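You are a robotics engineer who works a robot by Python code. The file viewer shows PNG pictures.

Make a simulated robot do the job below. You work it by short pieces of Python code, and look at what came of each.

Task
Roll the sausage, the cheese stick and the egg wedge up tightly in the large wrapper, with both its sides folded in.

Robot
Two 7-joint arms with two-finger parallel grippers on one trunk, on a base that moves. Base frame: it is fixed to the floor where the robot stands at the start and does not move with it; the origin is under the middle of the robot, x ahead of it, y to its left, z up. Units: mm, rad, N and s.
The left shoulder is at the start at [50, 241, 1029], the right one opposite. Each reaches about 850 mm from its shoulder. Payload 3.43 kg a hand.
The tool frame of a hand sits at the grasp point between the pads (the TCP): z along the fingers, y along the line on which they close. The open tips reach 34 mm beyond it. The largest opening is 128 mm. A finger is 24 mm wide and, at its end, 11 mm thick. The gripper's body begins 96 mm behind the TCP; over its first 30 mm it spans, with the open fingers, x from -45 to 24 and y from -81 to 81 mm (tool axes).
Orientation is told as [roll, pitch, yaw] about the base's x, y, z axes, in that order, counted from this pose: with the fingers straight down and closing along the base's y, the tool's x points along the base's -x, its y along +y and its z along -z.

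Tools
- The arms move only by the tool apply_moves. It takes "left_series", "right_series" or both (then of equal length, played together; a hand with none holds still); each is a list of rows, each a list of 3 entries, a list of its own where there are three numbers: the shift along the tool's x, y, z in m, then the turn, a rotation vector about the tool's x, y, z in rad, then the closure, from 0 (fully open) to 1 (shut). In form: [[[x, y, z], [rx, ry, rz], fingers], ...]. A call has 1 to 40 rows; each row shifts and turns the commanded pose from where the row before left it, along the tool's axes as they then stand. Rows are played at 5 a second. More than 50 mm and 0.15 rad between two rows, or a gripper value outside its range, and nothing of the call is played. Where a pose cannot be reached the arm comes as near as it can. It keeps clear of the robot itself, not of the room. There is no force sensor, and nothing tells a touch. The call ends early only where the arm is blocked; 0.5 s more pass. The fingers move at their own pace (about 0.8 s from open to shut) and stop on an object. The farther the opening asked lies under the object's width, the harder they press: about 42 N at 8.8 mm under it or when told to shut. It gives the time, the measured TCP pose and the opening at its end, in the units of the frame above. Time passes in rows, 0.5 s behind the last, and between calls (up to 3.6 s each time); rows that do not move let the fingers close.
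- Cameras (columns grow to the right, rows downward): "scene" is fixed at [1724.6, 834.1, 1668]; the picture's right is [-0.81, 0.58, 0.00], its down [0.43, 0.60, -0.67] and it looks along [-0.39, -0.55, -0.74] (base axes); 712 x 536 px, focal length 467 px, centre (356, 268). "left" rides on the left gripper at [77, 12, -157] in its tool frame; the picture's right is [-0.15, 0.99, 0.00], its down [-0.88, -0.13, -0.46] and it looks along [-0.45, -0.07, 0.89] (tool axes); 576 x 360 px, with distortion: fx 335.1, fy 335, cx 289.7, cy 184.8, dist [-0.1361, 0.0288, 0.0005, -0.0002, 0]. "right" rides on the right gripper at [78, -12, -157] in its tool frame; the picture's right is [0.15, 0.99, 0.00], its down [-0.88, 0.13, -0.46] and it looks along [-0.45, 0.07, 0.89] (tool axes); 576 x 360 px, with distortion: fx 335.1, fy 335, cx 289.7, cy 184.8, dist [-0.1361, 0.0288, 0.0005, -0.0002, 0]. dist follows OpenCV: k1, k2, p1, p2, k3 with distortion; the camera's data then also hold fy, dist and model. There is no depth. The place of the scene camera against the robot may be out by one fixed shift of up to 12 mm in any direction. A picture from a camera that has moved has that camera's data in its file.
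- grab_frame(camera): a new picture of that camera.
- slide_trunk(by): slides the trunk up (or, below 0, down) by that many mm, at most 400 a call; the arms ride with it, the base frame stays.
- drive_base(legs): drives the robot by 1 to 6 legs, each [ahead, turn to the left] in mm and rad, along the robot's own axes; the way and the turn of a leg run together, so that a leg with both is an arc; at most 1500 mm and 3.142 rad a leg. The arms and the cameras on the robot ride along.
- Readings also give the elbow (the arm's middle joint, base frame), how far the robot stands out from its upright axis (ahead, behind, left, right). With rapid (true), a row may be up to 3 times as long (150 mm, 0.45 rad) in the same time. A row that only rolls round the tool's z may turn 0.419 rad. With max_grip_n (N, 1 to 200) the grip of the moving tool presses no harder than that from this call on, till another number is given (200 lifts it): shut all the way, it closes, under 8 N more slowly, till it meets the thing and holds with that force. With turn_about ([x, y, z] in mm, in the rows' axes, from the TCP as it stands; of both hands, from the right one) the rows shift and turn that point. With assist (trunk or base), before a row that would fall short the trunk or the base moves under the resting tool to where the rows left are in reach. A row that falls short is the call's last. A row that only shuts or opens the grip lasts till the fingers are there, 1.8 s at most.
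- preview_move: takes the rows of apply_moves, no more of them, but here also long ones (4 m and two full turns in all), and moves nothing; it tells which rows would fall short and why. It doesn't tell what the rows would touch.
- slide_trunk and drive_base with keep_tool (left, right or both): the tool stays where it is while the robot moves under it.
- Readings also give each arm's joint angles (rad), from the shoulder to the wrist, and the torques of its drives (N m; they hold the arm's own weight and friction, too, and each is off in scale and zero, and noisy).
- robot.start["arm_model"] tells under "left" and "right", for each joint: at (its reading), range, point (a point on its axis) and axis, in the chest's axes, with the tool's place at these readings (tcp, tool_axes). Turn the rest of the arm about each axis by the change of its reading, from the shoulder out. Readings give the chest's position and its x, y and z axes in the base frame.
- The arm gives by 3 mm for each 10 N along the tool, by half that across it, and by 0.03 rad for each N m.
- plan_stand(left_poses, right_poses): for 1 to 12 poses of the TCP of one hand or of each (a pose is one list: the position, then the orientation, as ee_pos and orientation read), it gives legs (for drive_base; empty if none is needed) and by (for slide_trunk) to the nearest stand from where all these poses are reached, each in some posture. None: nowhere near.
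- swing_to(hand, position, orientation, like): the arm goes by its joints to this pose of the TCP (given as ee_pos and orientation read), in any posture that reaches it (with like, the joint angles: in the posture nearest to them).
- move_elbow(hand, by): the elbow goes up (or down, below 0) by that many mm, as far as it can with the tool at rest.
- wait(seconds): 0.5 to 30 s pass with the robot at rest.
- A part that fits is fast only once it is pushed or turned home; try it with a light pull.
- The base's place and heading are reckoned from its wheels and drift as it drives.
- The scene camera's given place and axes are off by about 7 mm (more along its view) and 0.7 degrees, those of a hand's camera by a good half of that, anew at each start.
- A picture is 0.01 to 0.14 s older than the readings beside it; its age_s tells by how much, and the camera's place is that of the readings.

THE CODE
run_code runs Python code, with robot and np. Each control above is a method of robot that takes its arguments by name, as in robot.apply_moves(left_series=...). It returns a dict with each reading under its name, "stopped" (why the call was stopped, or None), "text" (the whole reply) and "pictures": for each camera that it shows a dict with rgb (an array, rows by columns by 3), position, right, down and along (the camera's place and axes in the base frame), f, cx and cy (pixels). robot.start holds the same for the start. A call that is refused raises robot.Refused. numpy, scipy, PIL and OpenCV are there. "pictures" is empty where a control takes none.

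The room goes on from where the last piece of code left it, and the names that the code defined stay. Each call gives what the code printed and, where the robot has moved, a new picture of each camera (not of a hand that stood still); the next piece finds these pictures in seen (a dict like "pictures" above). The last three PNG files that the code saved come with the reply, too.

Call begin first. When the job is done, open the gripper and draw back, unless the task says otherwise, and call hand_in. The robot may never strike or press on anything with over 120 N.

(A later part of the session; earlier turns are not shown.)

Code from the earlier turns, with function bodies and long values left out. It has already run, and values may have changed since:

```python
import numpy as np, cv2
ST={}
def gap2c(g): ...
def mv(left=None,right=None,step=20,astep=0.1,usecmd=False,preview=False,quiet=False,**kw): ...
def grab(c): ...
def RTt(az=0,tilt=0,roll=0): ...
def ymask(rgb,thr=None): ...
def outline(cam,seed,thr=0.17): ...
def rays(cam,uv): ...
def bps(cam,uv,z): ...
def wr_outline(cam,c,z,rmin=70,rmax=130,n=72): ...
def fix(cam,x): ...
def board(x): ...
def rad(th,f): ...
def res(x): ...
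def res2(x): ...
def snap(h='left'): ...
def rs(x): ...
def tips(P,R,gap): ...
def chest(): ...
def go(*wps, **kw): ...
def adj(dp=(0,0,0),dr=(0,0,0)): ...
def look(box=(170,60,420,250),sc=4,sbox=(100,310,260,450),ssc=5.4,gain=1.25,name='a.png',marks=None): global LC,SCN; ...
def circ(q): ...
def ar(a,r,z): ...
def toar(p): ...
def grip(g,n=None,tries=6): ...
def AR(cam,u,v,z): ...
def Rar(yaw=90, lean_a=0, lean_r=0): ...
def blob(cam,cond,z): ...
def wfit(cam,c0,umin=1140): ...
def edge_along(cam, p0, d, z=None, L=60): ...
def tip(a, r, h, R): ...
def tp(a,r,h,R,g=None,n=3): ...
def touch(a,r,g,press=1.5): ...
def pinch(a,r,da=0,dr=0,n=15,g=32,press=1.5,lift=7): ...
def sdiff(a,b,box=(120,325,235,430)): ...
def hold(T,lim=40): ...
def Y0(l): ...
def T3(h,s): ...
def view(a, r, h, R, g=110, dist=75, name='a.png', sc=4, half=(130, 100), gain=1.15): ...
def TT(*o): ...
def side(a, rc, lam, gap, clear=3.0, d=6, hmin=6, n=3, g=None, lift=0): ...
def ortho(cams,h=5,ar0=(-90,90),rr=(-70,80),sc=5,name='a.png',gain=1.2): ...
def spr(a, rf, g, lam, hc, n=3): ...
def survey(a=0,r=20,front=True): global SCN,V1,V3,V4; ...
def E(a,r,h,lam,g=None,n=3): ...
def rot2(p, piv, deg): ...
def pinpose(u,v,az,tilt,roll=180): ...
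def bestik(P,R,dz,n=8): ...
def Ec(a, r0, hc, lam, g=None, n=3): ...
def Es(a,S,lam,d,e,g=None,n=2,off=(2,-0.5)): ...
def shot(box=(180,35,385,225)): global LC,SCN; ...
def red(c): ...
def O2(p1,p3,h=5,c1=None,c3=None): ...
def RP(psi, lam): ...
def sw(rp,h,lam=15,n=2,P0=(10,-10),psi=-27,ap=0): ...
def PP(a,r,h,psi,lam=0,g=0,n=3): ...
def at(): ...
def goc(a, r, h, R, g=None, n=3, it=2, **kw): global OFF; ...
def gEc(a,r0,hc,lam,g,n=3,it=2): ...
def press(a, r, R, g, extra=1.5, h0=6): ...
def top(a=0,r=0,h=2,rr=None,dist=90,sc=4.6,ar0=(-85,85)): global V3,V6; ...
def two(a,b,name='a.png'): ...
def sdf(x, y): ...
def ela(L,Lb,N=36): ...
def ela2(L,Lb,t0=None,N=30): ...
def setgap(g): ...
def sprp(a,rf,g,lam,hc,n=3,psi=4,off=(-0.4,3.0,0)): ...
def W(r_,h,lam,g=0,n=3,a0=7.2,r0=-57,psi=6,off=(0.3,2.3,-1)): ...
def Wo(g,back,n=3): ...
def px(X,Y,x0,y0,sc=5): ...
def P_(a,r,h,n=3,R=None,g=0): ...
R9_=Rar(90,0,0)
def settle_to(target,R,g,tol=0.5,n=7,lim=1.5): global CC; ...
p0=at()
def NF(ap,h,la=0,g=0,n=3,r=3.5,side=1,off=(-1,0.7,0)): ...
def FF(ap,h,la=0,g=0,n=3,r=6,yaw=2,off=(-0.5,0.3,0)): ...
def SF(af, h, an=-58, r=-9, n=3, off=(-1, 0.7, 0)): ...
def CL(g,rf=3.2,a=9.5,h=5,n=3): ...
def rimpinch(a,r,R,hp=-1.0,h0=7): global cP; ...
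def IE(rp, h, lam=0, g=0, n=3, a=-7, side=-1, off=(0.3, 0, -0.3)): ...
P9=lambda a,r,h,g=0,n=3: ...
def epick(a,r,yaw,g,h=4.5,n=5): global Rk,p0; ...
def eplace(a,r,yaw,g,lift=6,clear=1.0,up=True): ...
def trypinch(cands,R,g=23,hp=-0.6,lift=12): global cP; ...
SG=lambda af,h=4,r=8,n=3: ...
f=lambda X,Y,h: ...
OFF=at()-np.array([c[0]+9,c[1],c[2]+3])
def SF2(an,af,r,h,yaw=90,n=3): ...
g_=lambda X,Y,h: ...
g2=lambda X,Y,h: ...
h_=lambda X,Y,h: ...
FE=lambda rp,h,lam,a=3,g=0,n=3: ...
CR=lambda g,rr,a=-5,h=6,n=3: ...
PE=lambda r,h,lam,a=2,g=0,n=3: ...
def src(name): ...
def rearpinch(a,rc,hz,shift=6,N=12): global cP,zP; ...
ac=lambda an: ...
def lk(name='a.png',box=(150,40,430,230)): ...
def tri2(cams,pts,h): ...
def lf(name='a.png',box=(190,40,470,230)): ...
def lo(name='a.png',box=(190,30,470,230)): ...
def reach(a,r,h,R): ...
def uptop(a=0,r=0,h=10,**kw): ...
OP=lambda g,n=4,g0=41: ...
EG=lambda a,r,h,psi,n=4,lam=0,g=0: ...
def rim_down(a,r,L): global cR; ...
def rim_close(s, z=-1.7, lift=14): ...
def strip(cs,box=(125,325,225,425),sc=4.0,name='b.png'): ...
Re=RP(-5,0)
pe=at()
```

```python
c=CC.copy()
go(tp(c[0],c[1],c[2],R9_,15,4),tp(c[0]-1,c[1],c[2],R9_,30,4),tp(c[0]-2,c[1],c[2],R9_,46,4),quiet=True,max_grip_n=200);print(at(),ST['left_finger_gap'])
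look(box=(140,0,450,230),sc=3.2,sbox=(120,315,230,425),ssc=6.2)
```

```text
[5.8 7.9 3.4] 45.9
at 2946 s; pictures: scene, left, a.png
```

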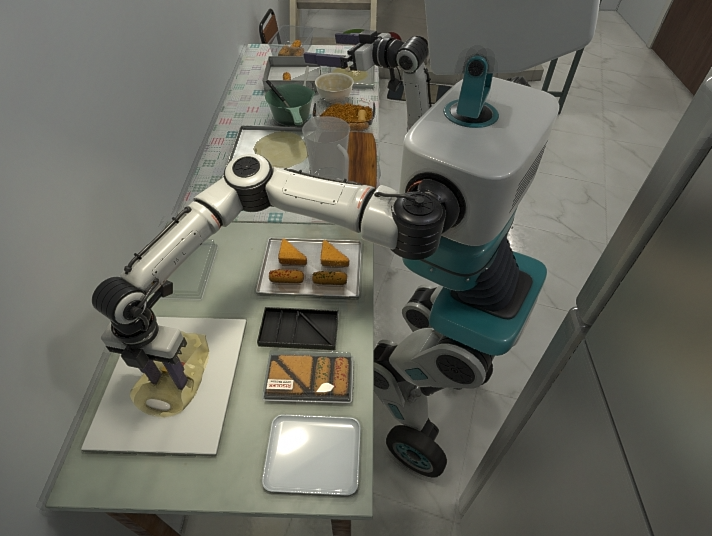

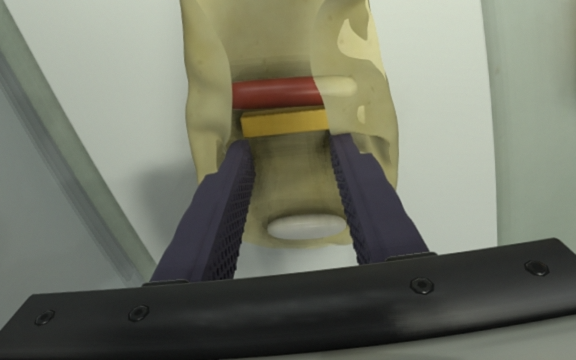

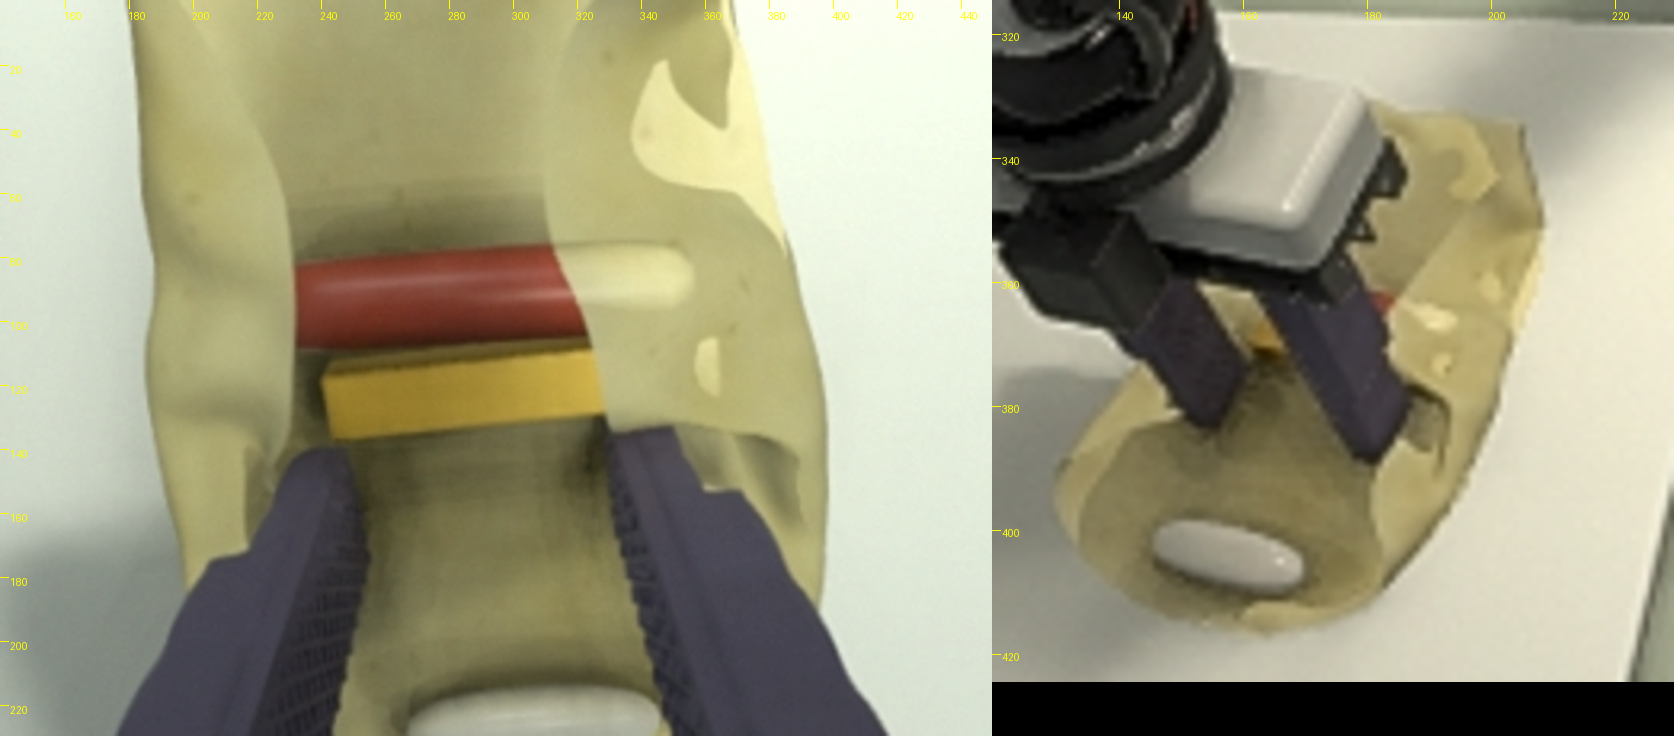

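```python
go(tp(c[0]-6,c[1],c[2],R9_,54,4),quiet=True,max_grip_n=200);print(at(),ST['left_finger_gap'])
go(tp(c[0]-6,c[1],c[2],R9_,36,4),tp(c[0]-6,c[1],c[2]+10,R9_,34,3),tp(c[0]-6,c[1],50,R9_,34,3),quiet=True,max_grip_n=200)
uptop(0,-12,h=10)
```

```text
[-0.4  7.2  1.6] 53.9
at 2956 s; pictures: scene, left, a.png
```

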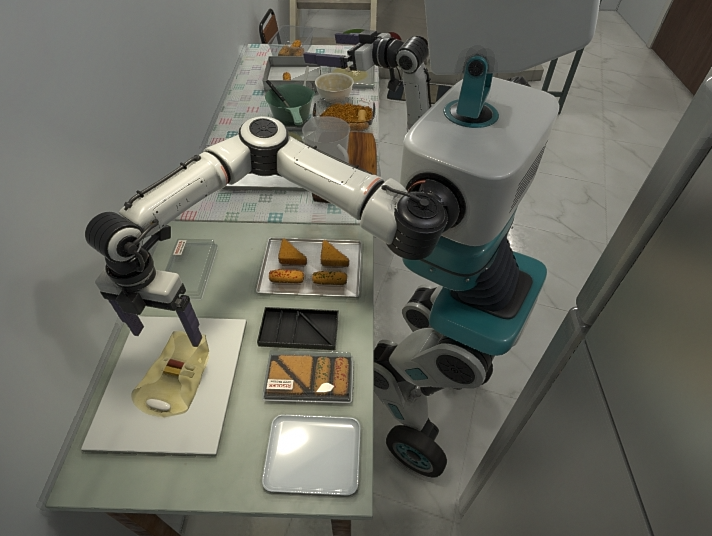

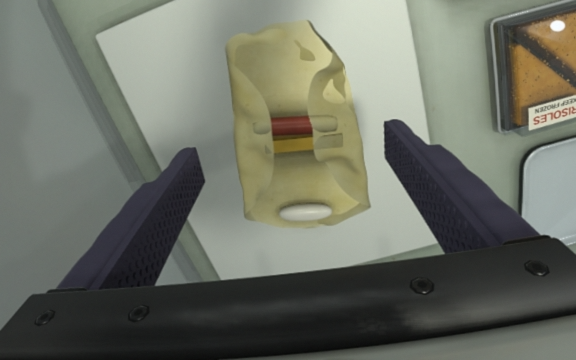

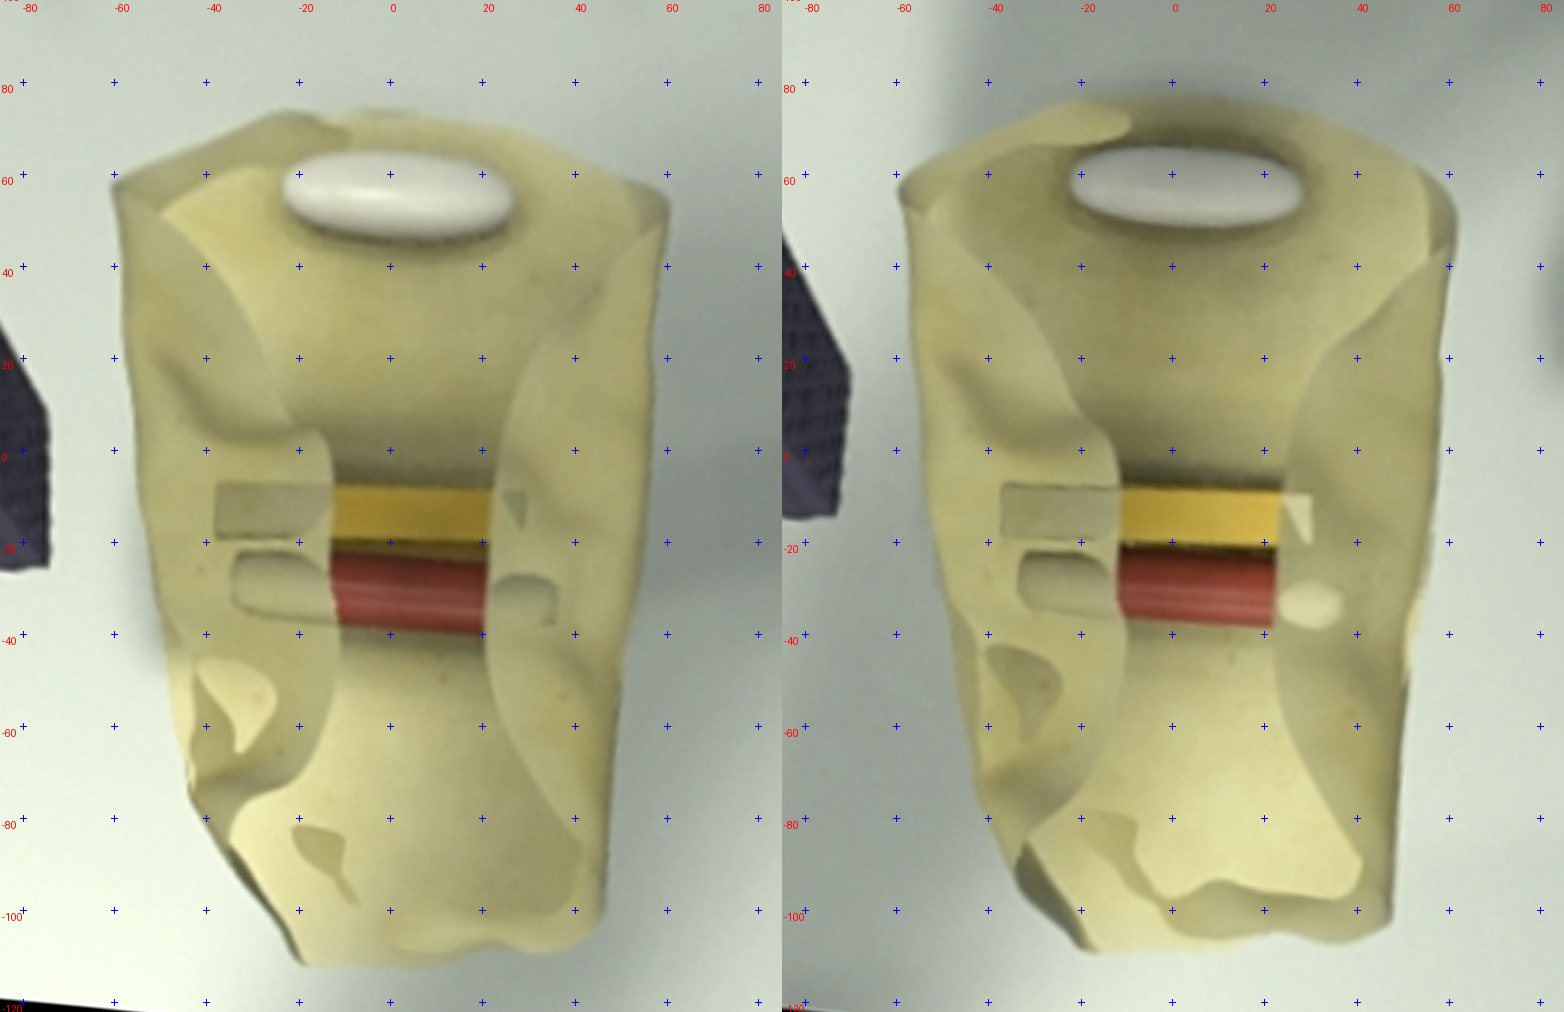

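```python
import time
for yw,l in [(-60,-20),(-45,-25),(-80,-15)]:
    print(yw,l,reach(0,40,70,Rar(yw,0,l)))
t0=time.time();s0=ST['t']
go(tp(0,20,95,Y0(0),110,5),quiet=True,astep=0.14)
go(tp(0,30,90,Rar(-55,0,-20),110,5),quiet=True,astep=0.14)
A0=view(0,0,8,Rar(-55,0,-20),dist=60,g=120,name='a.png',sc=5,half=(140,95))
print(ST['left_elbow'],time.time()-t0,ST['t']-s0)
```

```text
-60 -20 every row is in reach
-45 -25 every row is in reach
-80 -15 every row is in reach
[1563.0, 258.8, 1175.3] 5.6632702350616455 5.400000000000091
at 2961 s; pictures: scene, left, a.png
```

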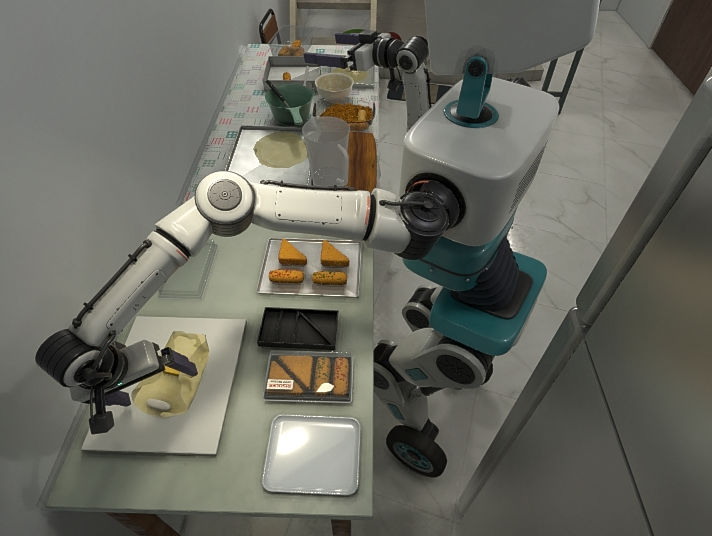

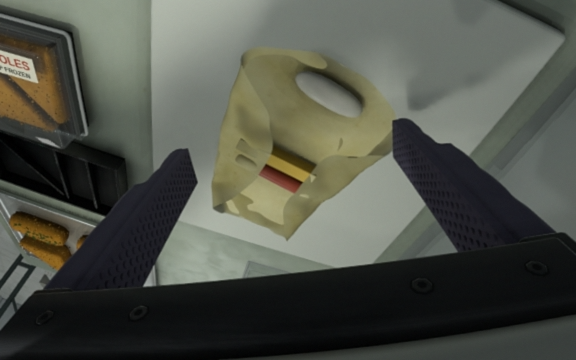

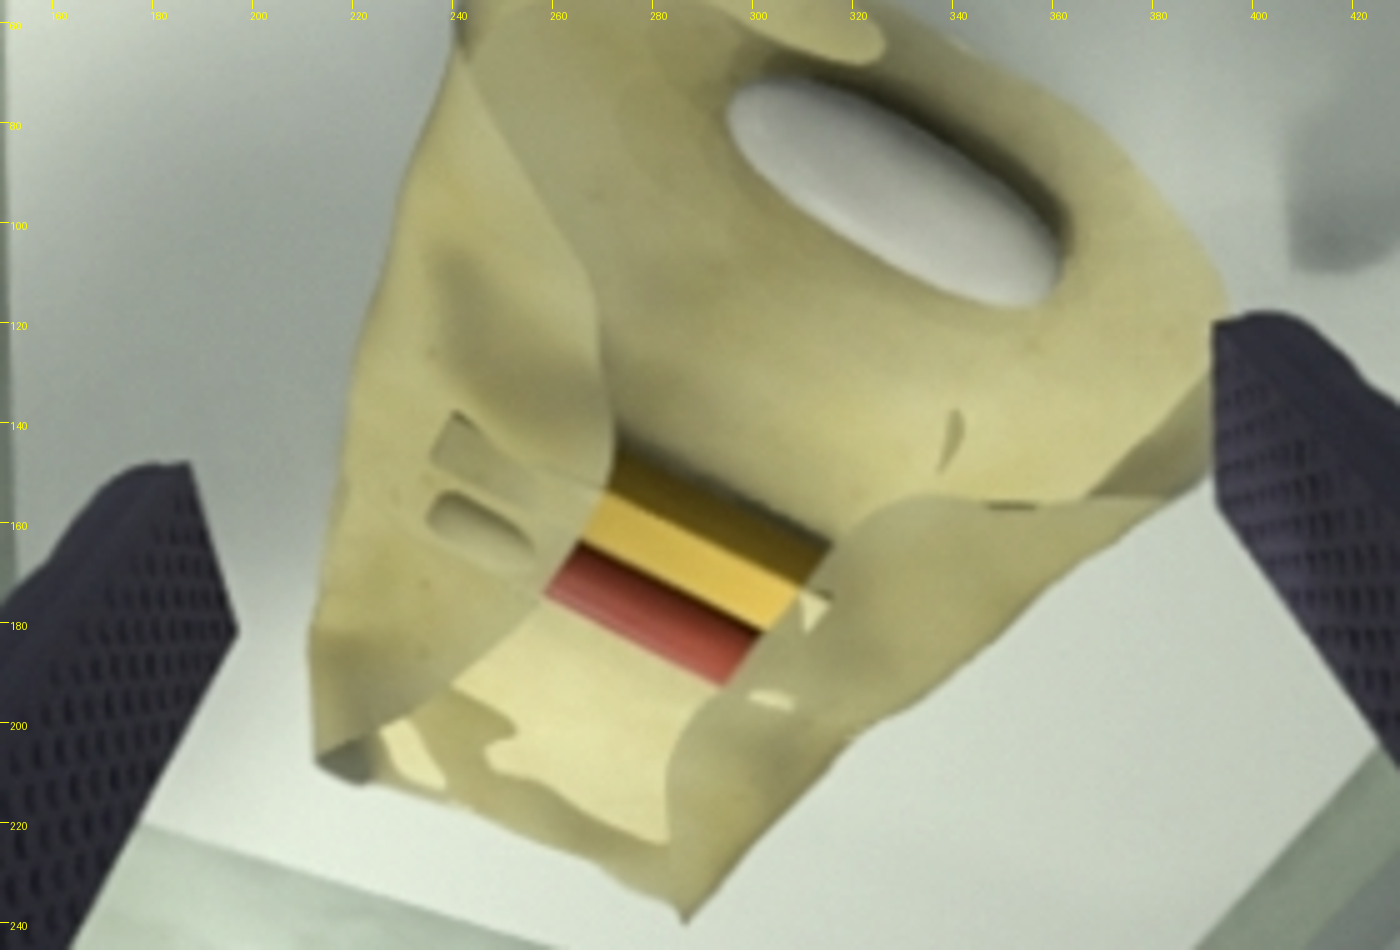

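```python
L=-5;Rl=RP(1,L)
go(tp(3,15,95,Rl,16,6),quiet=True,astep=0.14)
setgap(15)
goc(3,14,25,Rl,15,n=4,it=2)
goc(3,14,8,Rl,15,n=4,it=2)
c0=np.array([3,14,8])-OFF;oz=OFF[2]
for hh in (4,1.5,-0.5):
    go(tp(c0[0],c0[1],hh-oz,Rl,15,2),quiet=True);print(hh,at())
c0[2]=-0.5-oz
OP=lambda g,n=4,g0=15: tp(c0[0],c0[1]-(g-g0)/2,c0[2]+(g-g0)/2*0.087,Rl,g,n)
go(OP(21),OP(27),quiet=True,max_grip_n=200);print(at(),ST['left_finger_gap'])
look(box=(130,30,410,220),sc=3.5,sbox=(120,315,230,425),ssc=6.2,name='b.png')
go(OP(33),OP(38),quiet=True,max_grip_n=200);print(at(),ST['left_finger_gap'])
look(box=(130,30,410,220),sc=3.5,sbox=(120,315,230,425),ssc=6.2)
```

```text
gap set 15.7
at [ 2.5 13.4 25. ] off [ 3.7  0.8 -5. ] gap 15.7
at [ 4.4 14.2  7.6] off [ 4.   1.5 -4.5] gap 15.7
4 [ 2.5 13.9  4.2]
1.5 [ 3.1 14.7  1.5]
-0.5 [ 3.2 14.3  1. ]
[3.  9.3 2.1] 27.2
[1.1 2.9 1.9] 37.1
at 2973 s; pictures: scene, left, b.png, a.png
```

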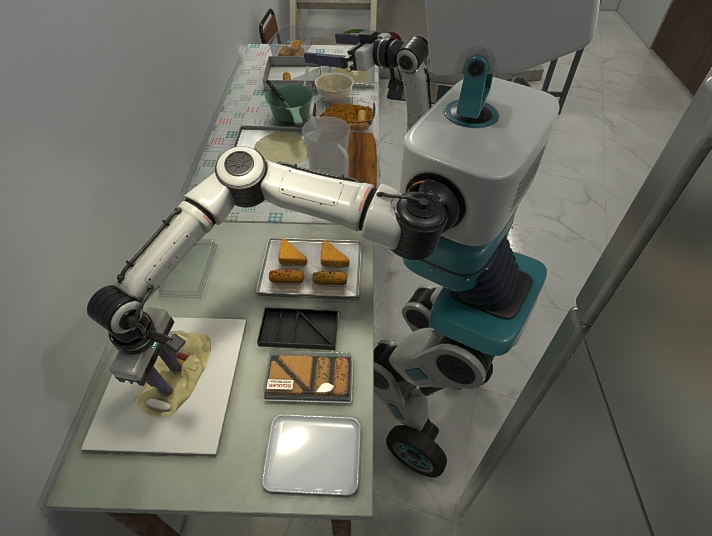

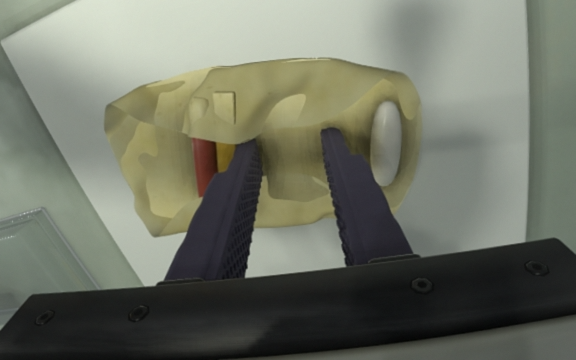

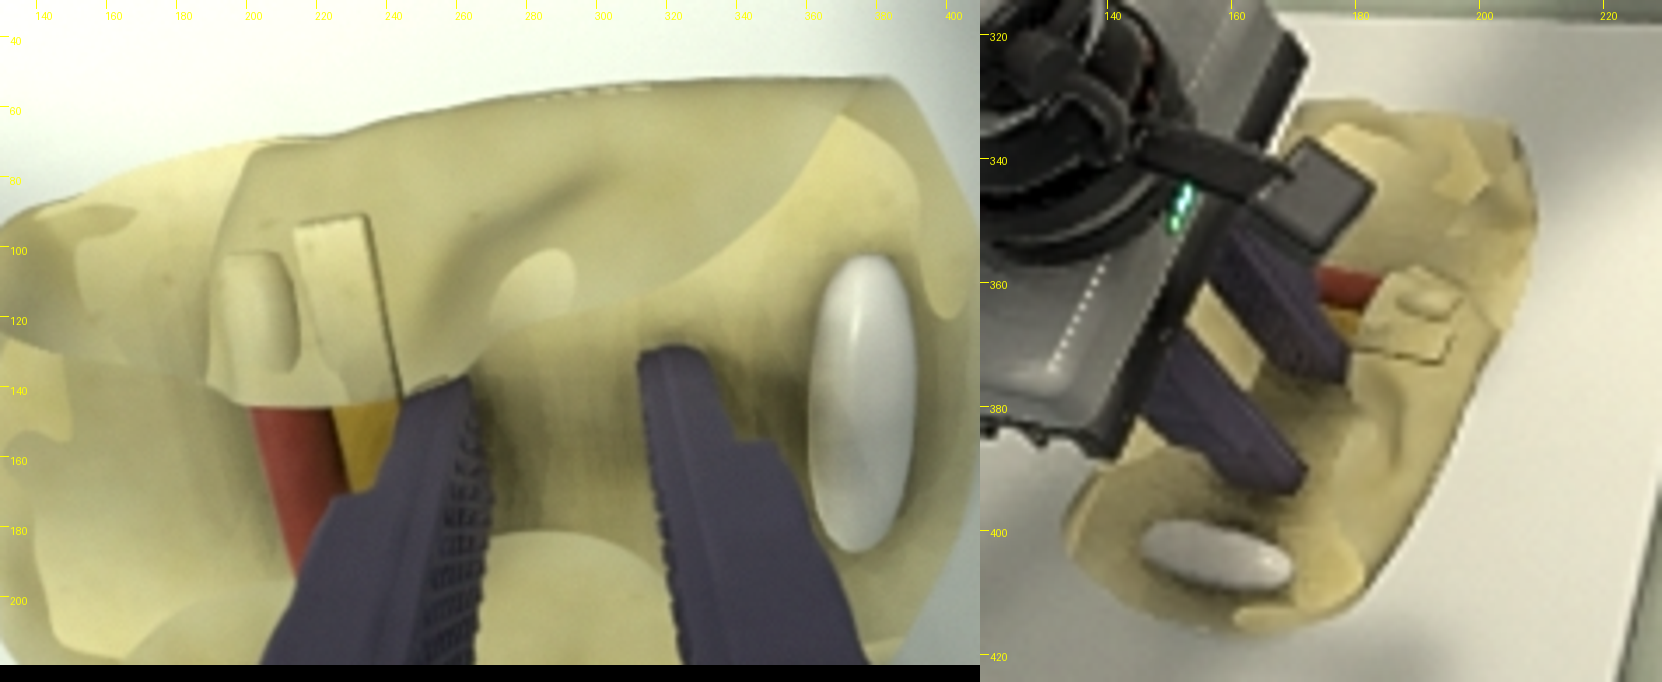

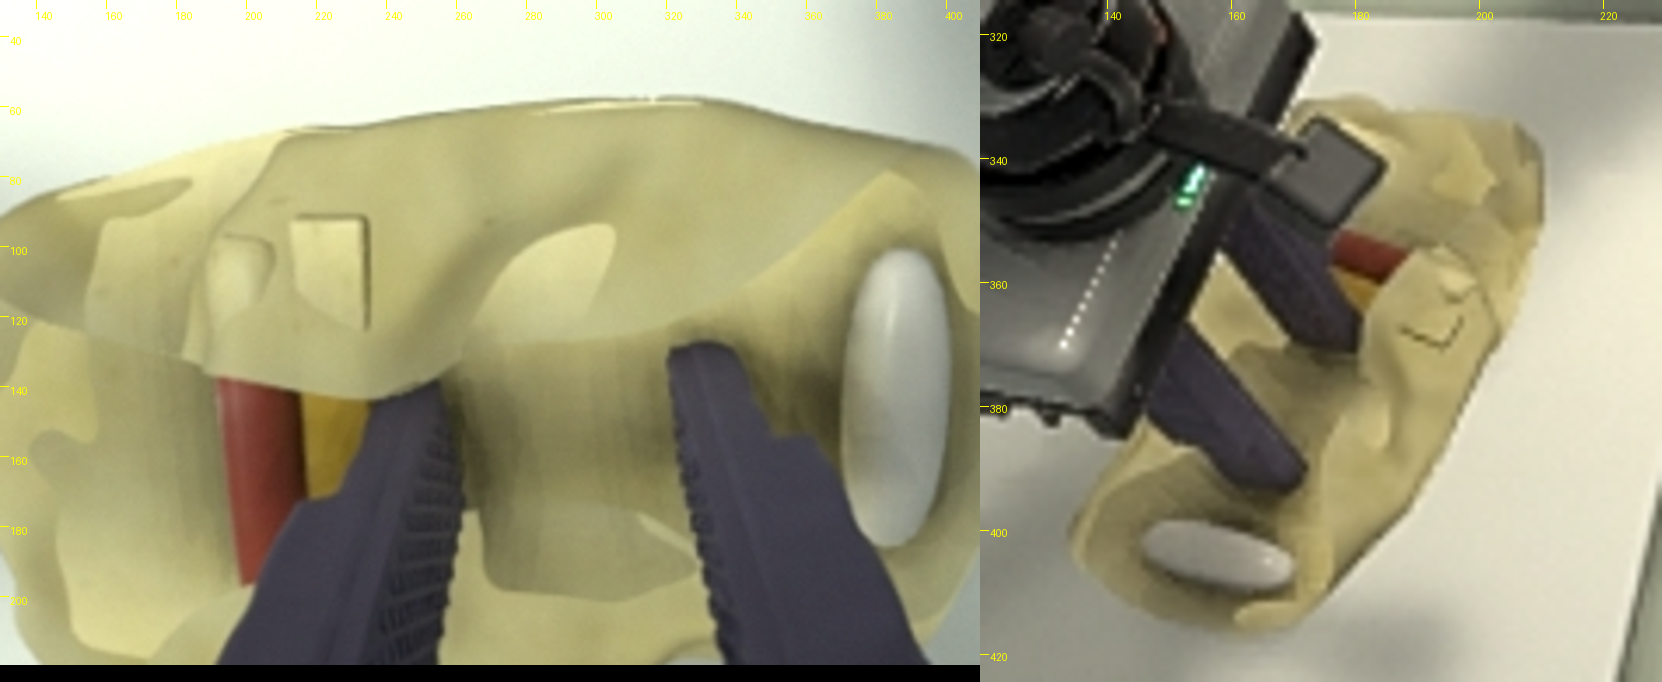

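```python
go(OP(35,2),quiet=True)
p=at()-OFF
go(tp(p[0],p[1],12,Rl,35,4),tp(p[0],p[1],50,Rl,35,4),quiet=True)
uptop(0,-12,h=10)
```

```text
at 2982 s; pictures: scene, left, a.png
```

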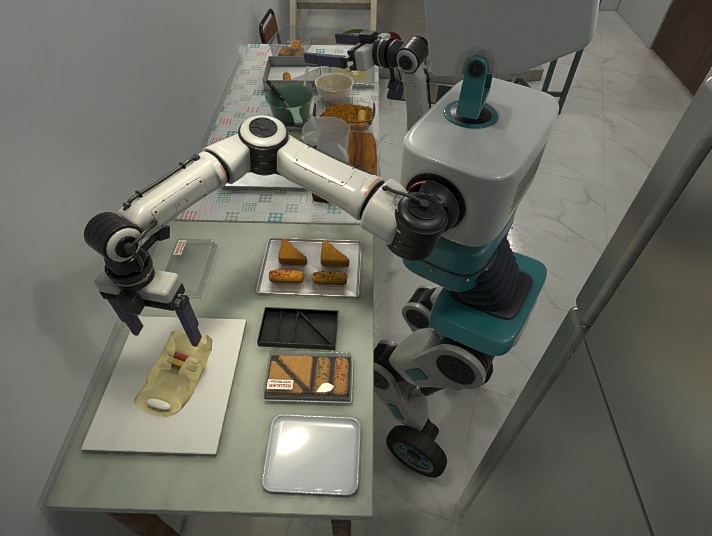

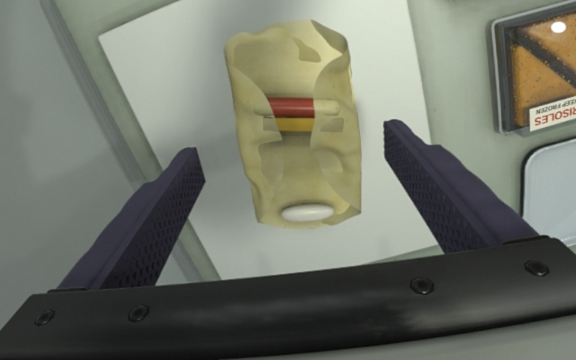

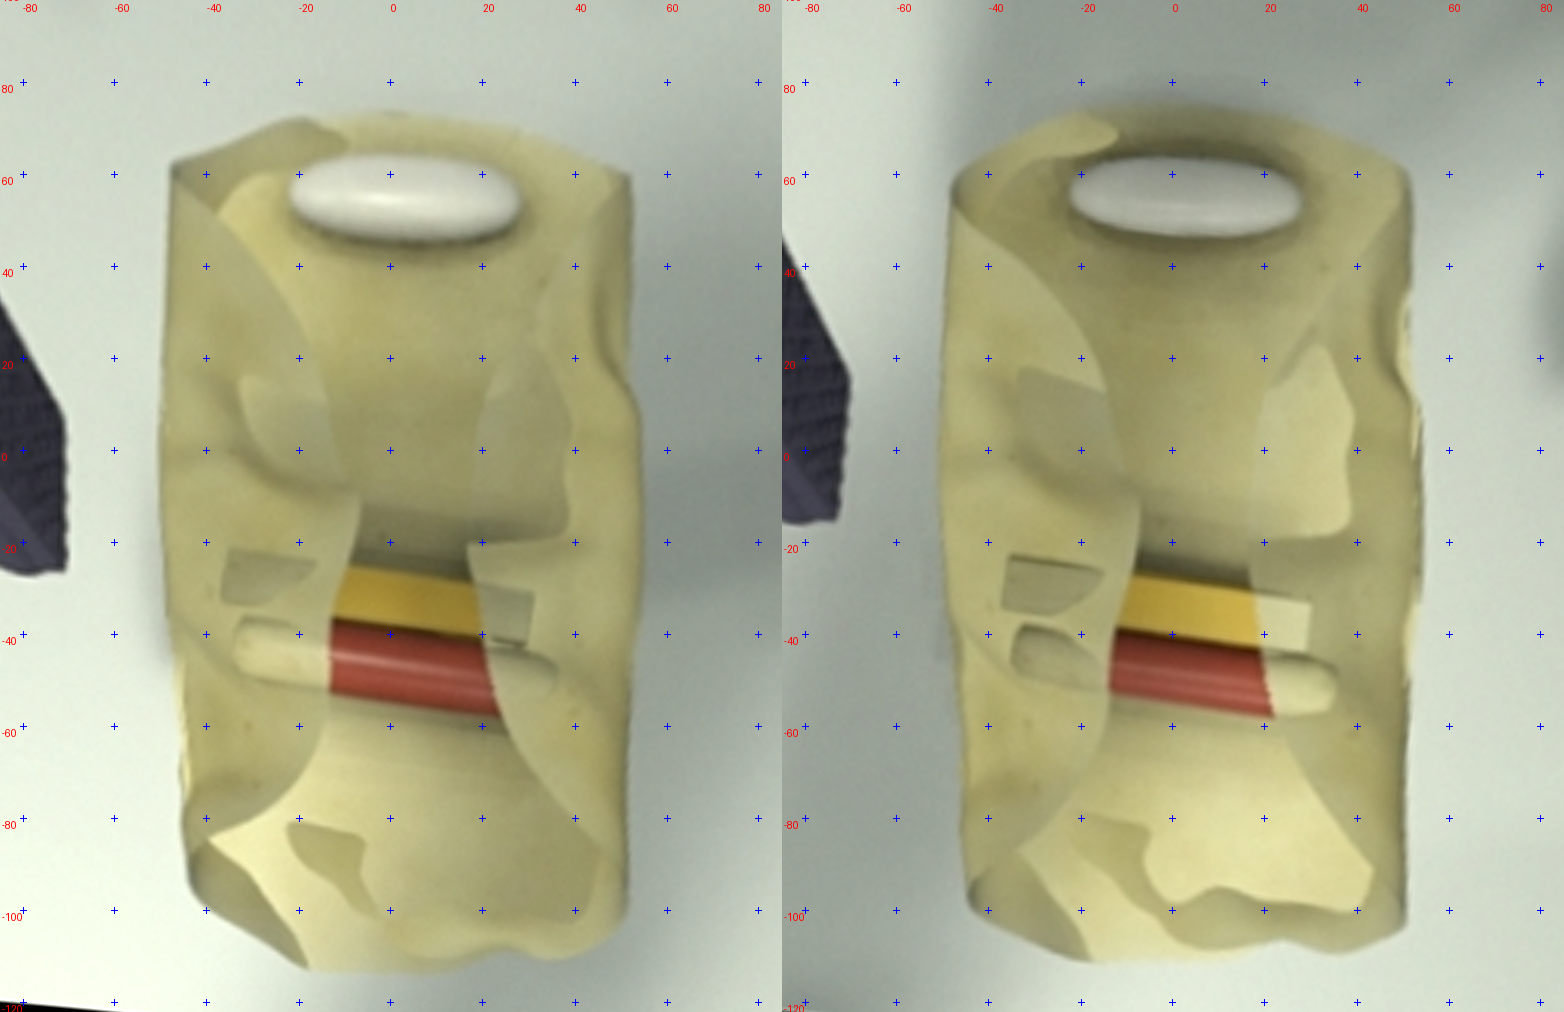

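```python
go(tp(4,-7,60,R9_,0,4),quiet=True,max_grip_n=200);setgap(0)
goc(4,-7,25,R9_,0,n=4,it=2)
goc(4,-7,6,R9_,0,n=4,it=1)
settle_to([4,-7,1.6],R9_,0,lim=1.5)
c=CC.copy()
go(tp(c[0],c[1],c[2],R9_,15,4),tp(c[0]-1,c[1],c[2],R9_,30,4),tp(c[0]-2,c[1],c[2]+0.5,R9_,46,4),tp(c[0]-3,c[1],c[2]+2,R9_,62,4),quiet=True,max_grip_n=200);print(at(),ST['left_finger_gap'])
look(box=(130,0,450,230),sc=3.1,sbox=(120,315,230,425),ssc=6.2)
```

```text
gap set 0.0
at [ 3.9 -6.8 25.4] off [ 3.9  1.7 -4.1] gap 0.0
at [ 2.7 -7.6  7.6] off [ 2.6  1.1 -2.5] gap 0.0
settled [ 3.7 -7.5  1.9]
[ 0.6 -8.4  3.8] 61.8
at 2992 s; pictures: scene, left, a.png
```

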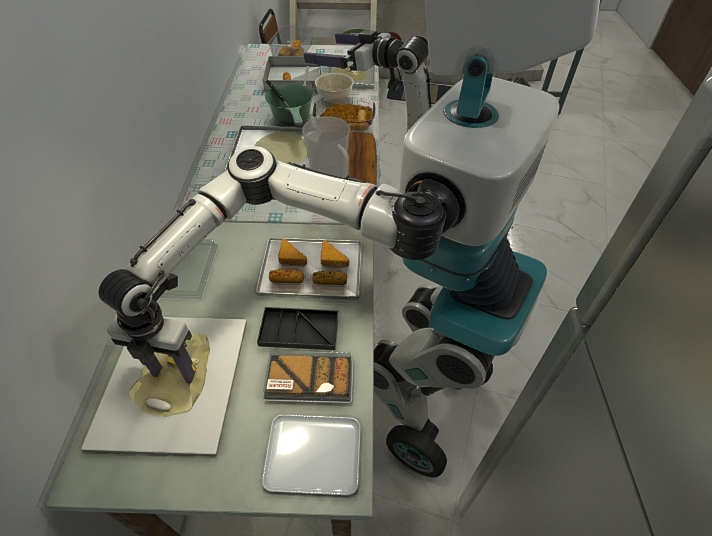

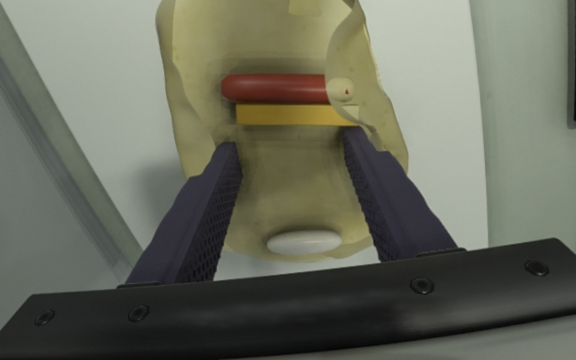

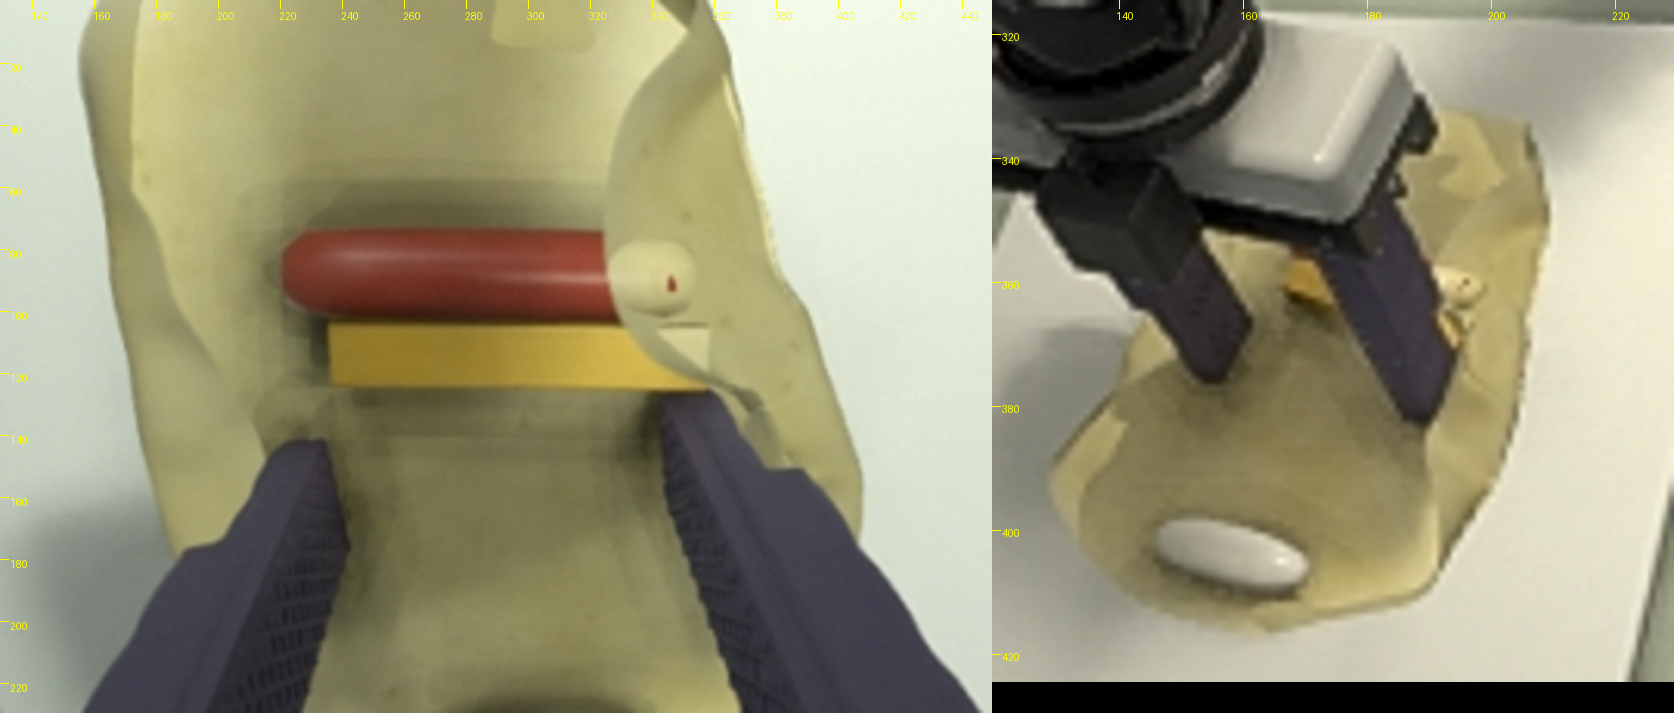

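```python
go(tp(c[0]-3,c[1],c[2]+2,R9_,50,4),tp(c[0]-3,c[1],c[2]+3,R9_,36,4),tp(c[0]-3,c[1],c[2]+12,R9_,30,3),tp(c[0]-3,c[1],50,R9_,30,3),quiet=True,max_grip_n=200)
uptop(0,-12,h=10)
```

```text
at 3001 s; pictures: scene, left, a.png
```

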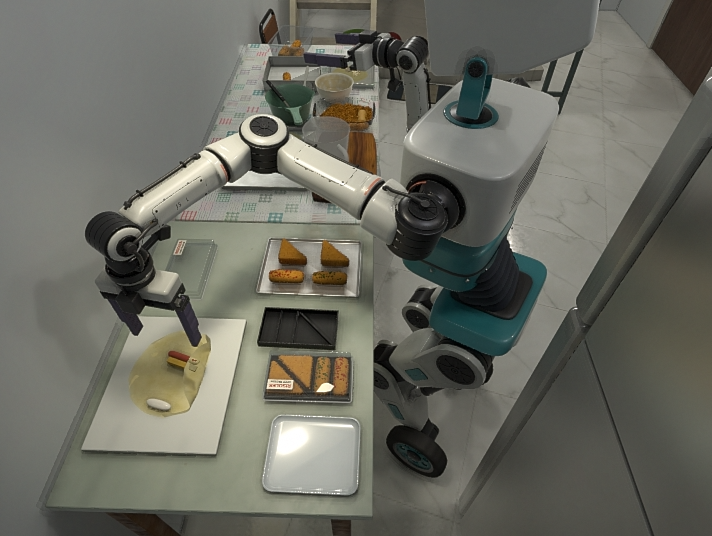

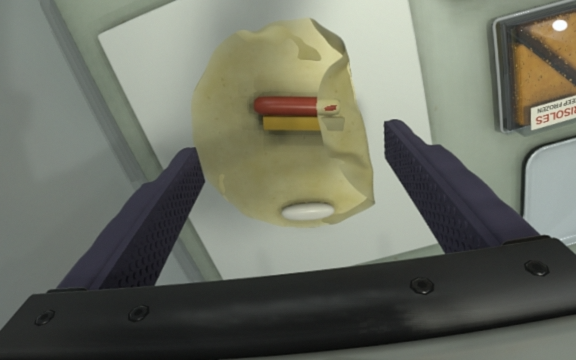

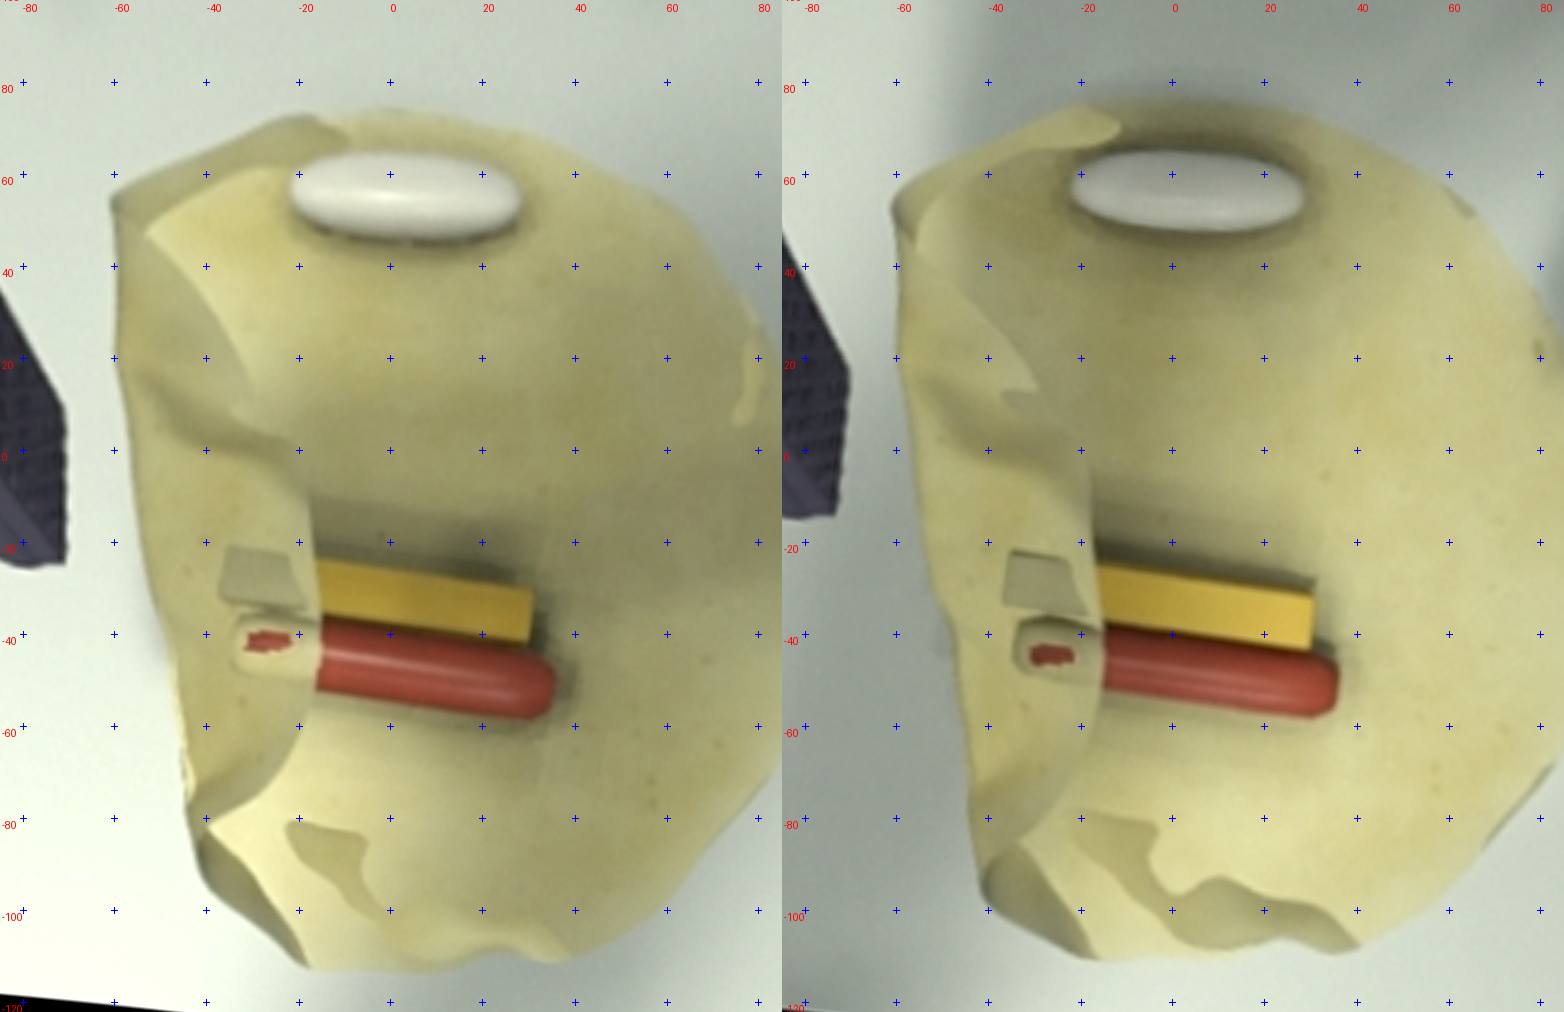

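```python
epick(3,58.5,88,63,h=4.0,n=3)
look(box=(160,60,440,250),sc=3.5,sbox=(120,330,230,440),ssc=6.2)
```

```text
gap set 63.3
at [ 3.1 57.8 22.8] off [ 2.7  0.4 -3.7] gap 63.3
at [ 2.9 59.4  7.2] off [ 2.6  1.3 -3. ] gap 63.3
at [ 2.2 58.2  1. ] off [ 1.8  1.  -6. ] gap 63.3
gap 50.6
picked at [ 2.2 58.2  1. ]
at 3010 s; pictures: scene, left, a.png
```

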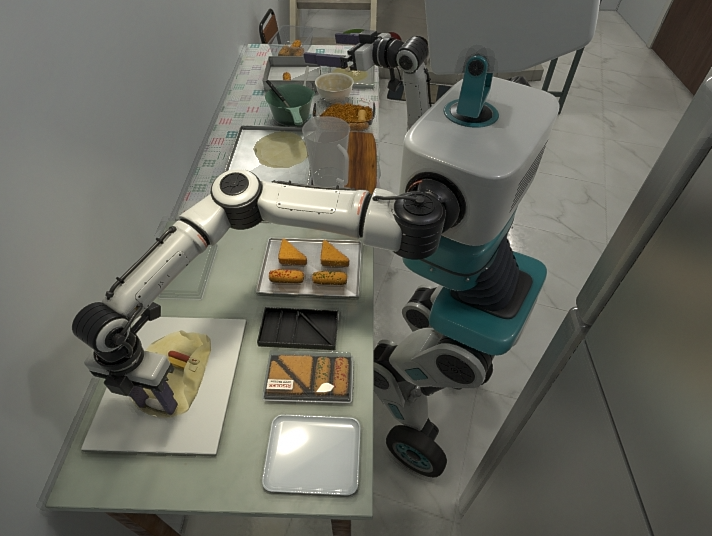

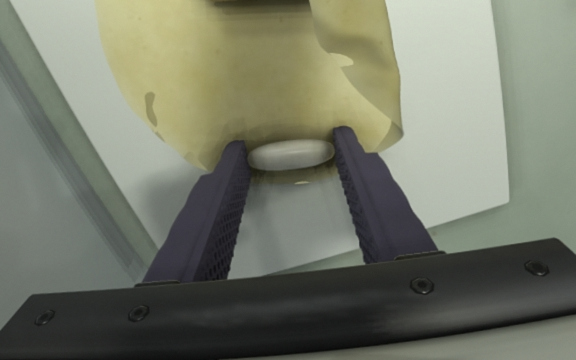

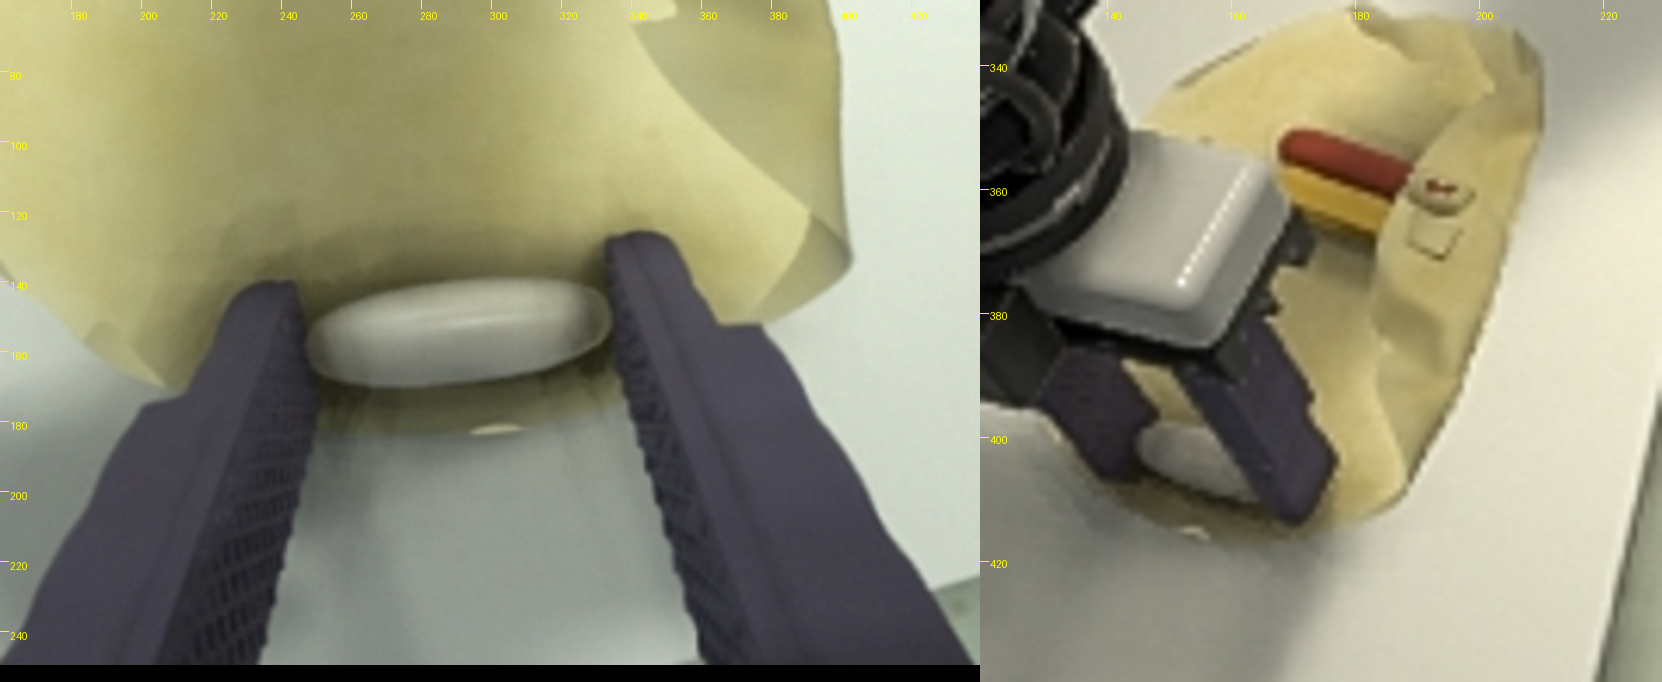

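```python
c=p0-OFF
go(tp(c[0],c[1],c[2]+3,Rk,0,2),tp(c[0]+3,c[1],c[2]+22,Rk,0,3),quiet=True)
Rk2=Rar(83,0,0)
goc(22,-13.5,22,Rk2,0,n=7,it=2)
goc(22,-14,7,Rk2,0,n=4,it=1)
settle_to([22,-14.6,2.2],Rk2,0,lim=1.3)
look(box=(160,40,440,230),sc=3.5,sbox=(120,315,230,425),ssc=6.2,name='b.png')
setgap(57)
go(tp(CC[0]+1,CC[1],35,Rk2,57,4),quiet=True)
look(box=(160,40,440,230),sc=3.5,sbox=(120,315,230,425),ssc=6.2)
```

```text
at [ 22.5 -13.5  22.8] off [ 3.1  0.6 -4.1] gap 50.6
at [ 22.8 -13.4   8.4] off [ 3.9  1.2 -2.7] gap 50.6
settled [ 22.7 -15.2   1.8]
gap set 56.9
at 3020 s; pictures: scene, left, b.png, a.png
```

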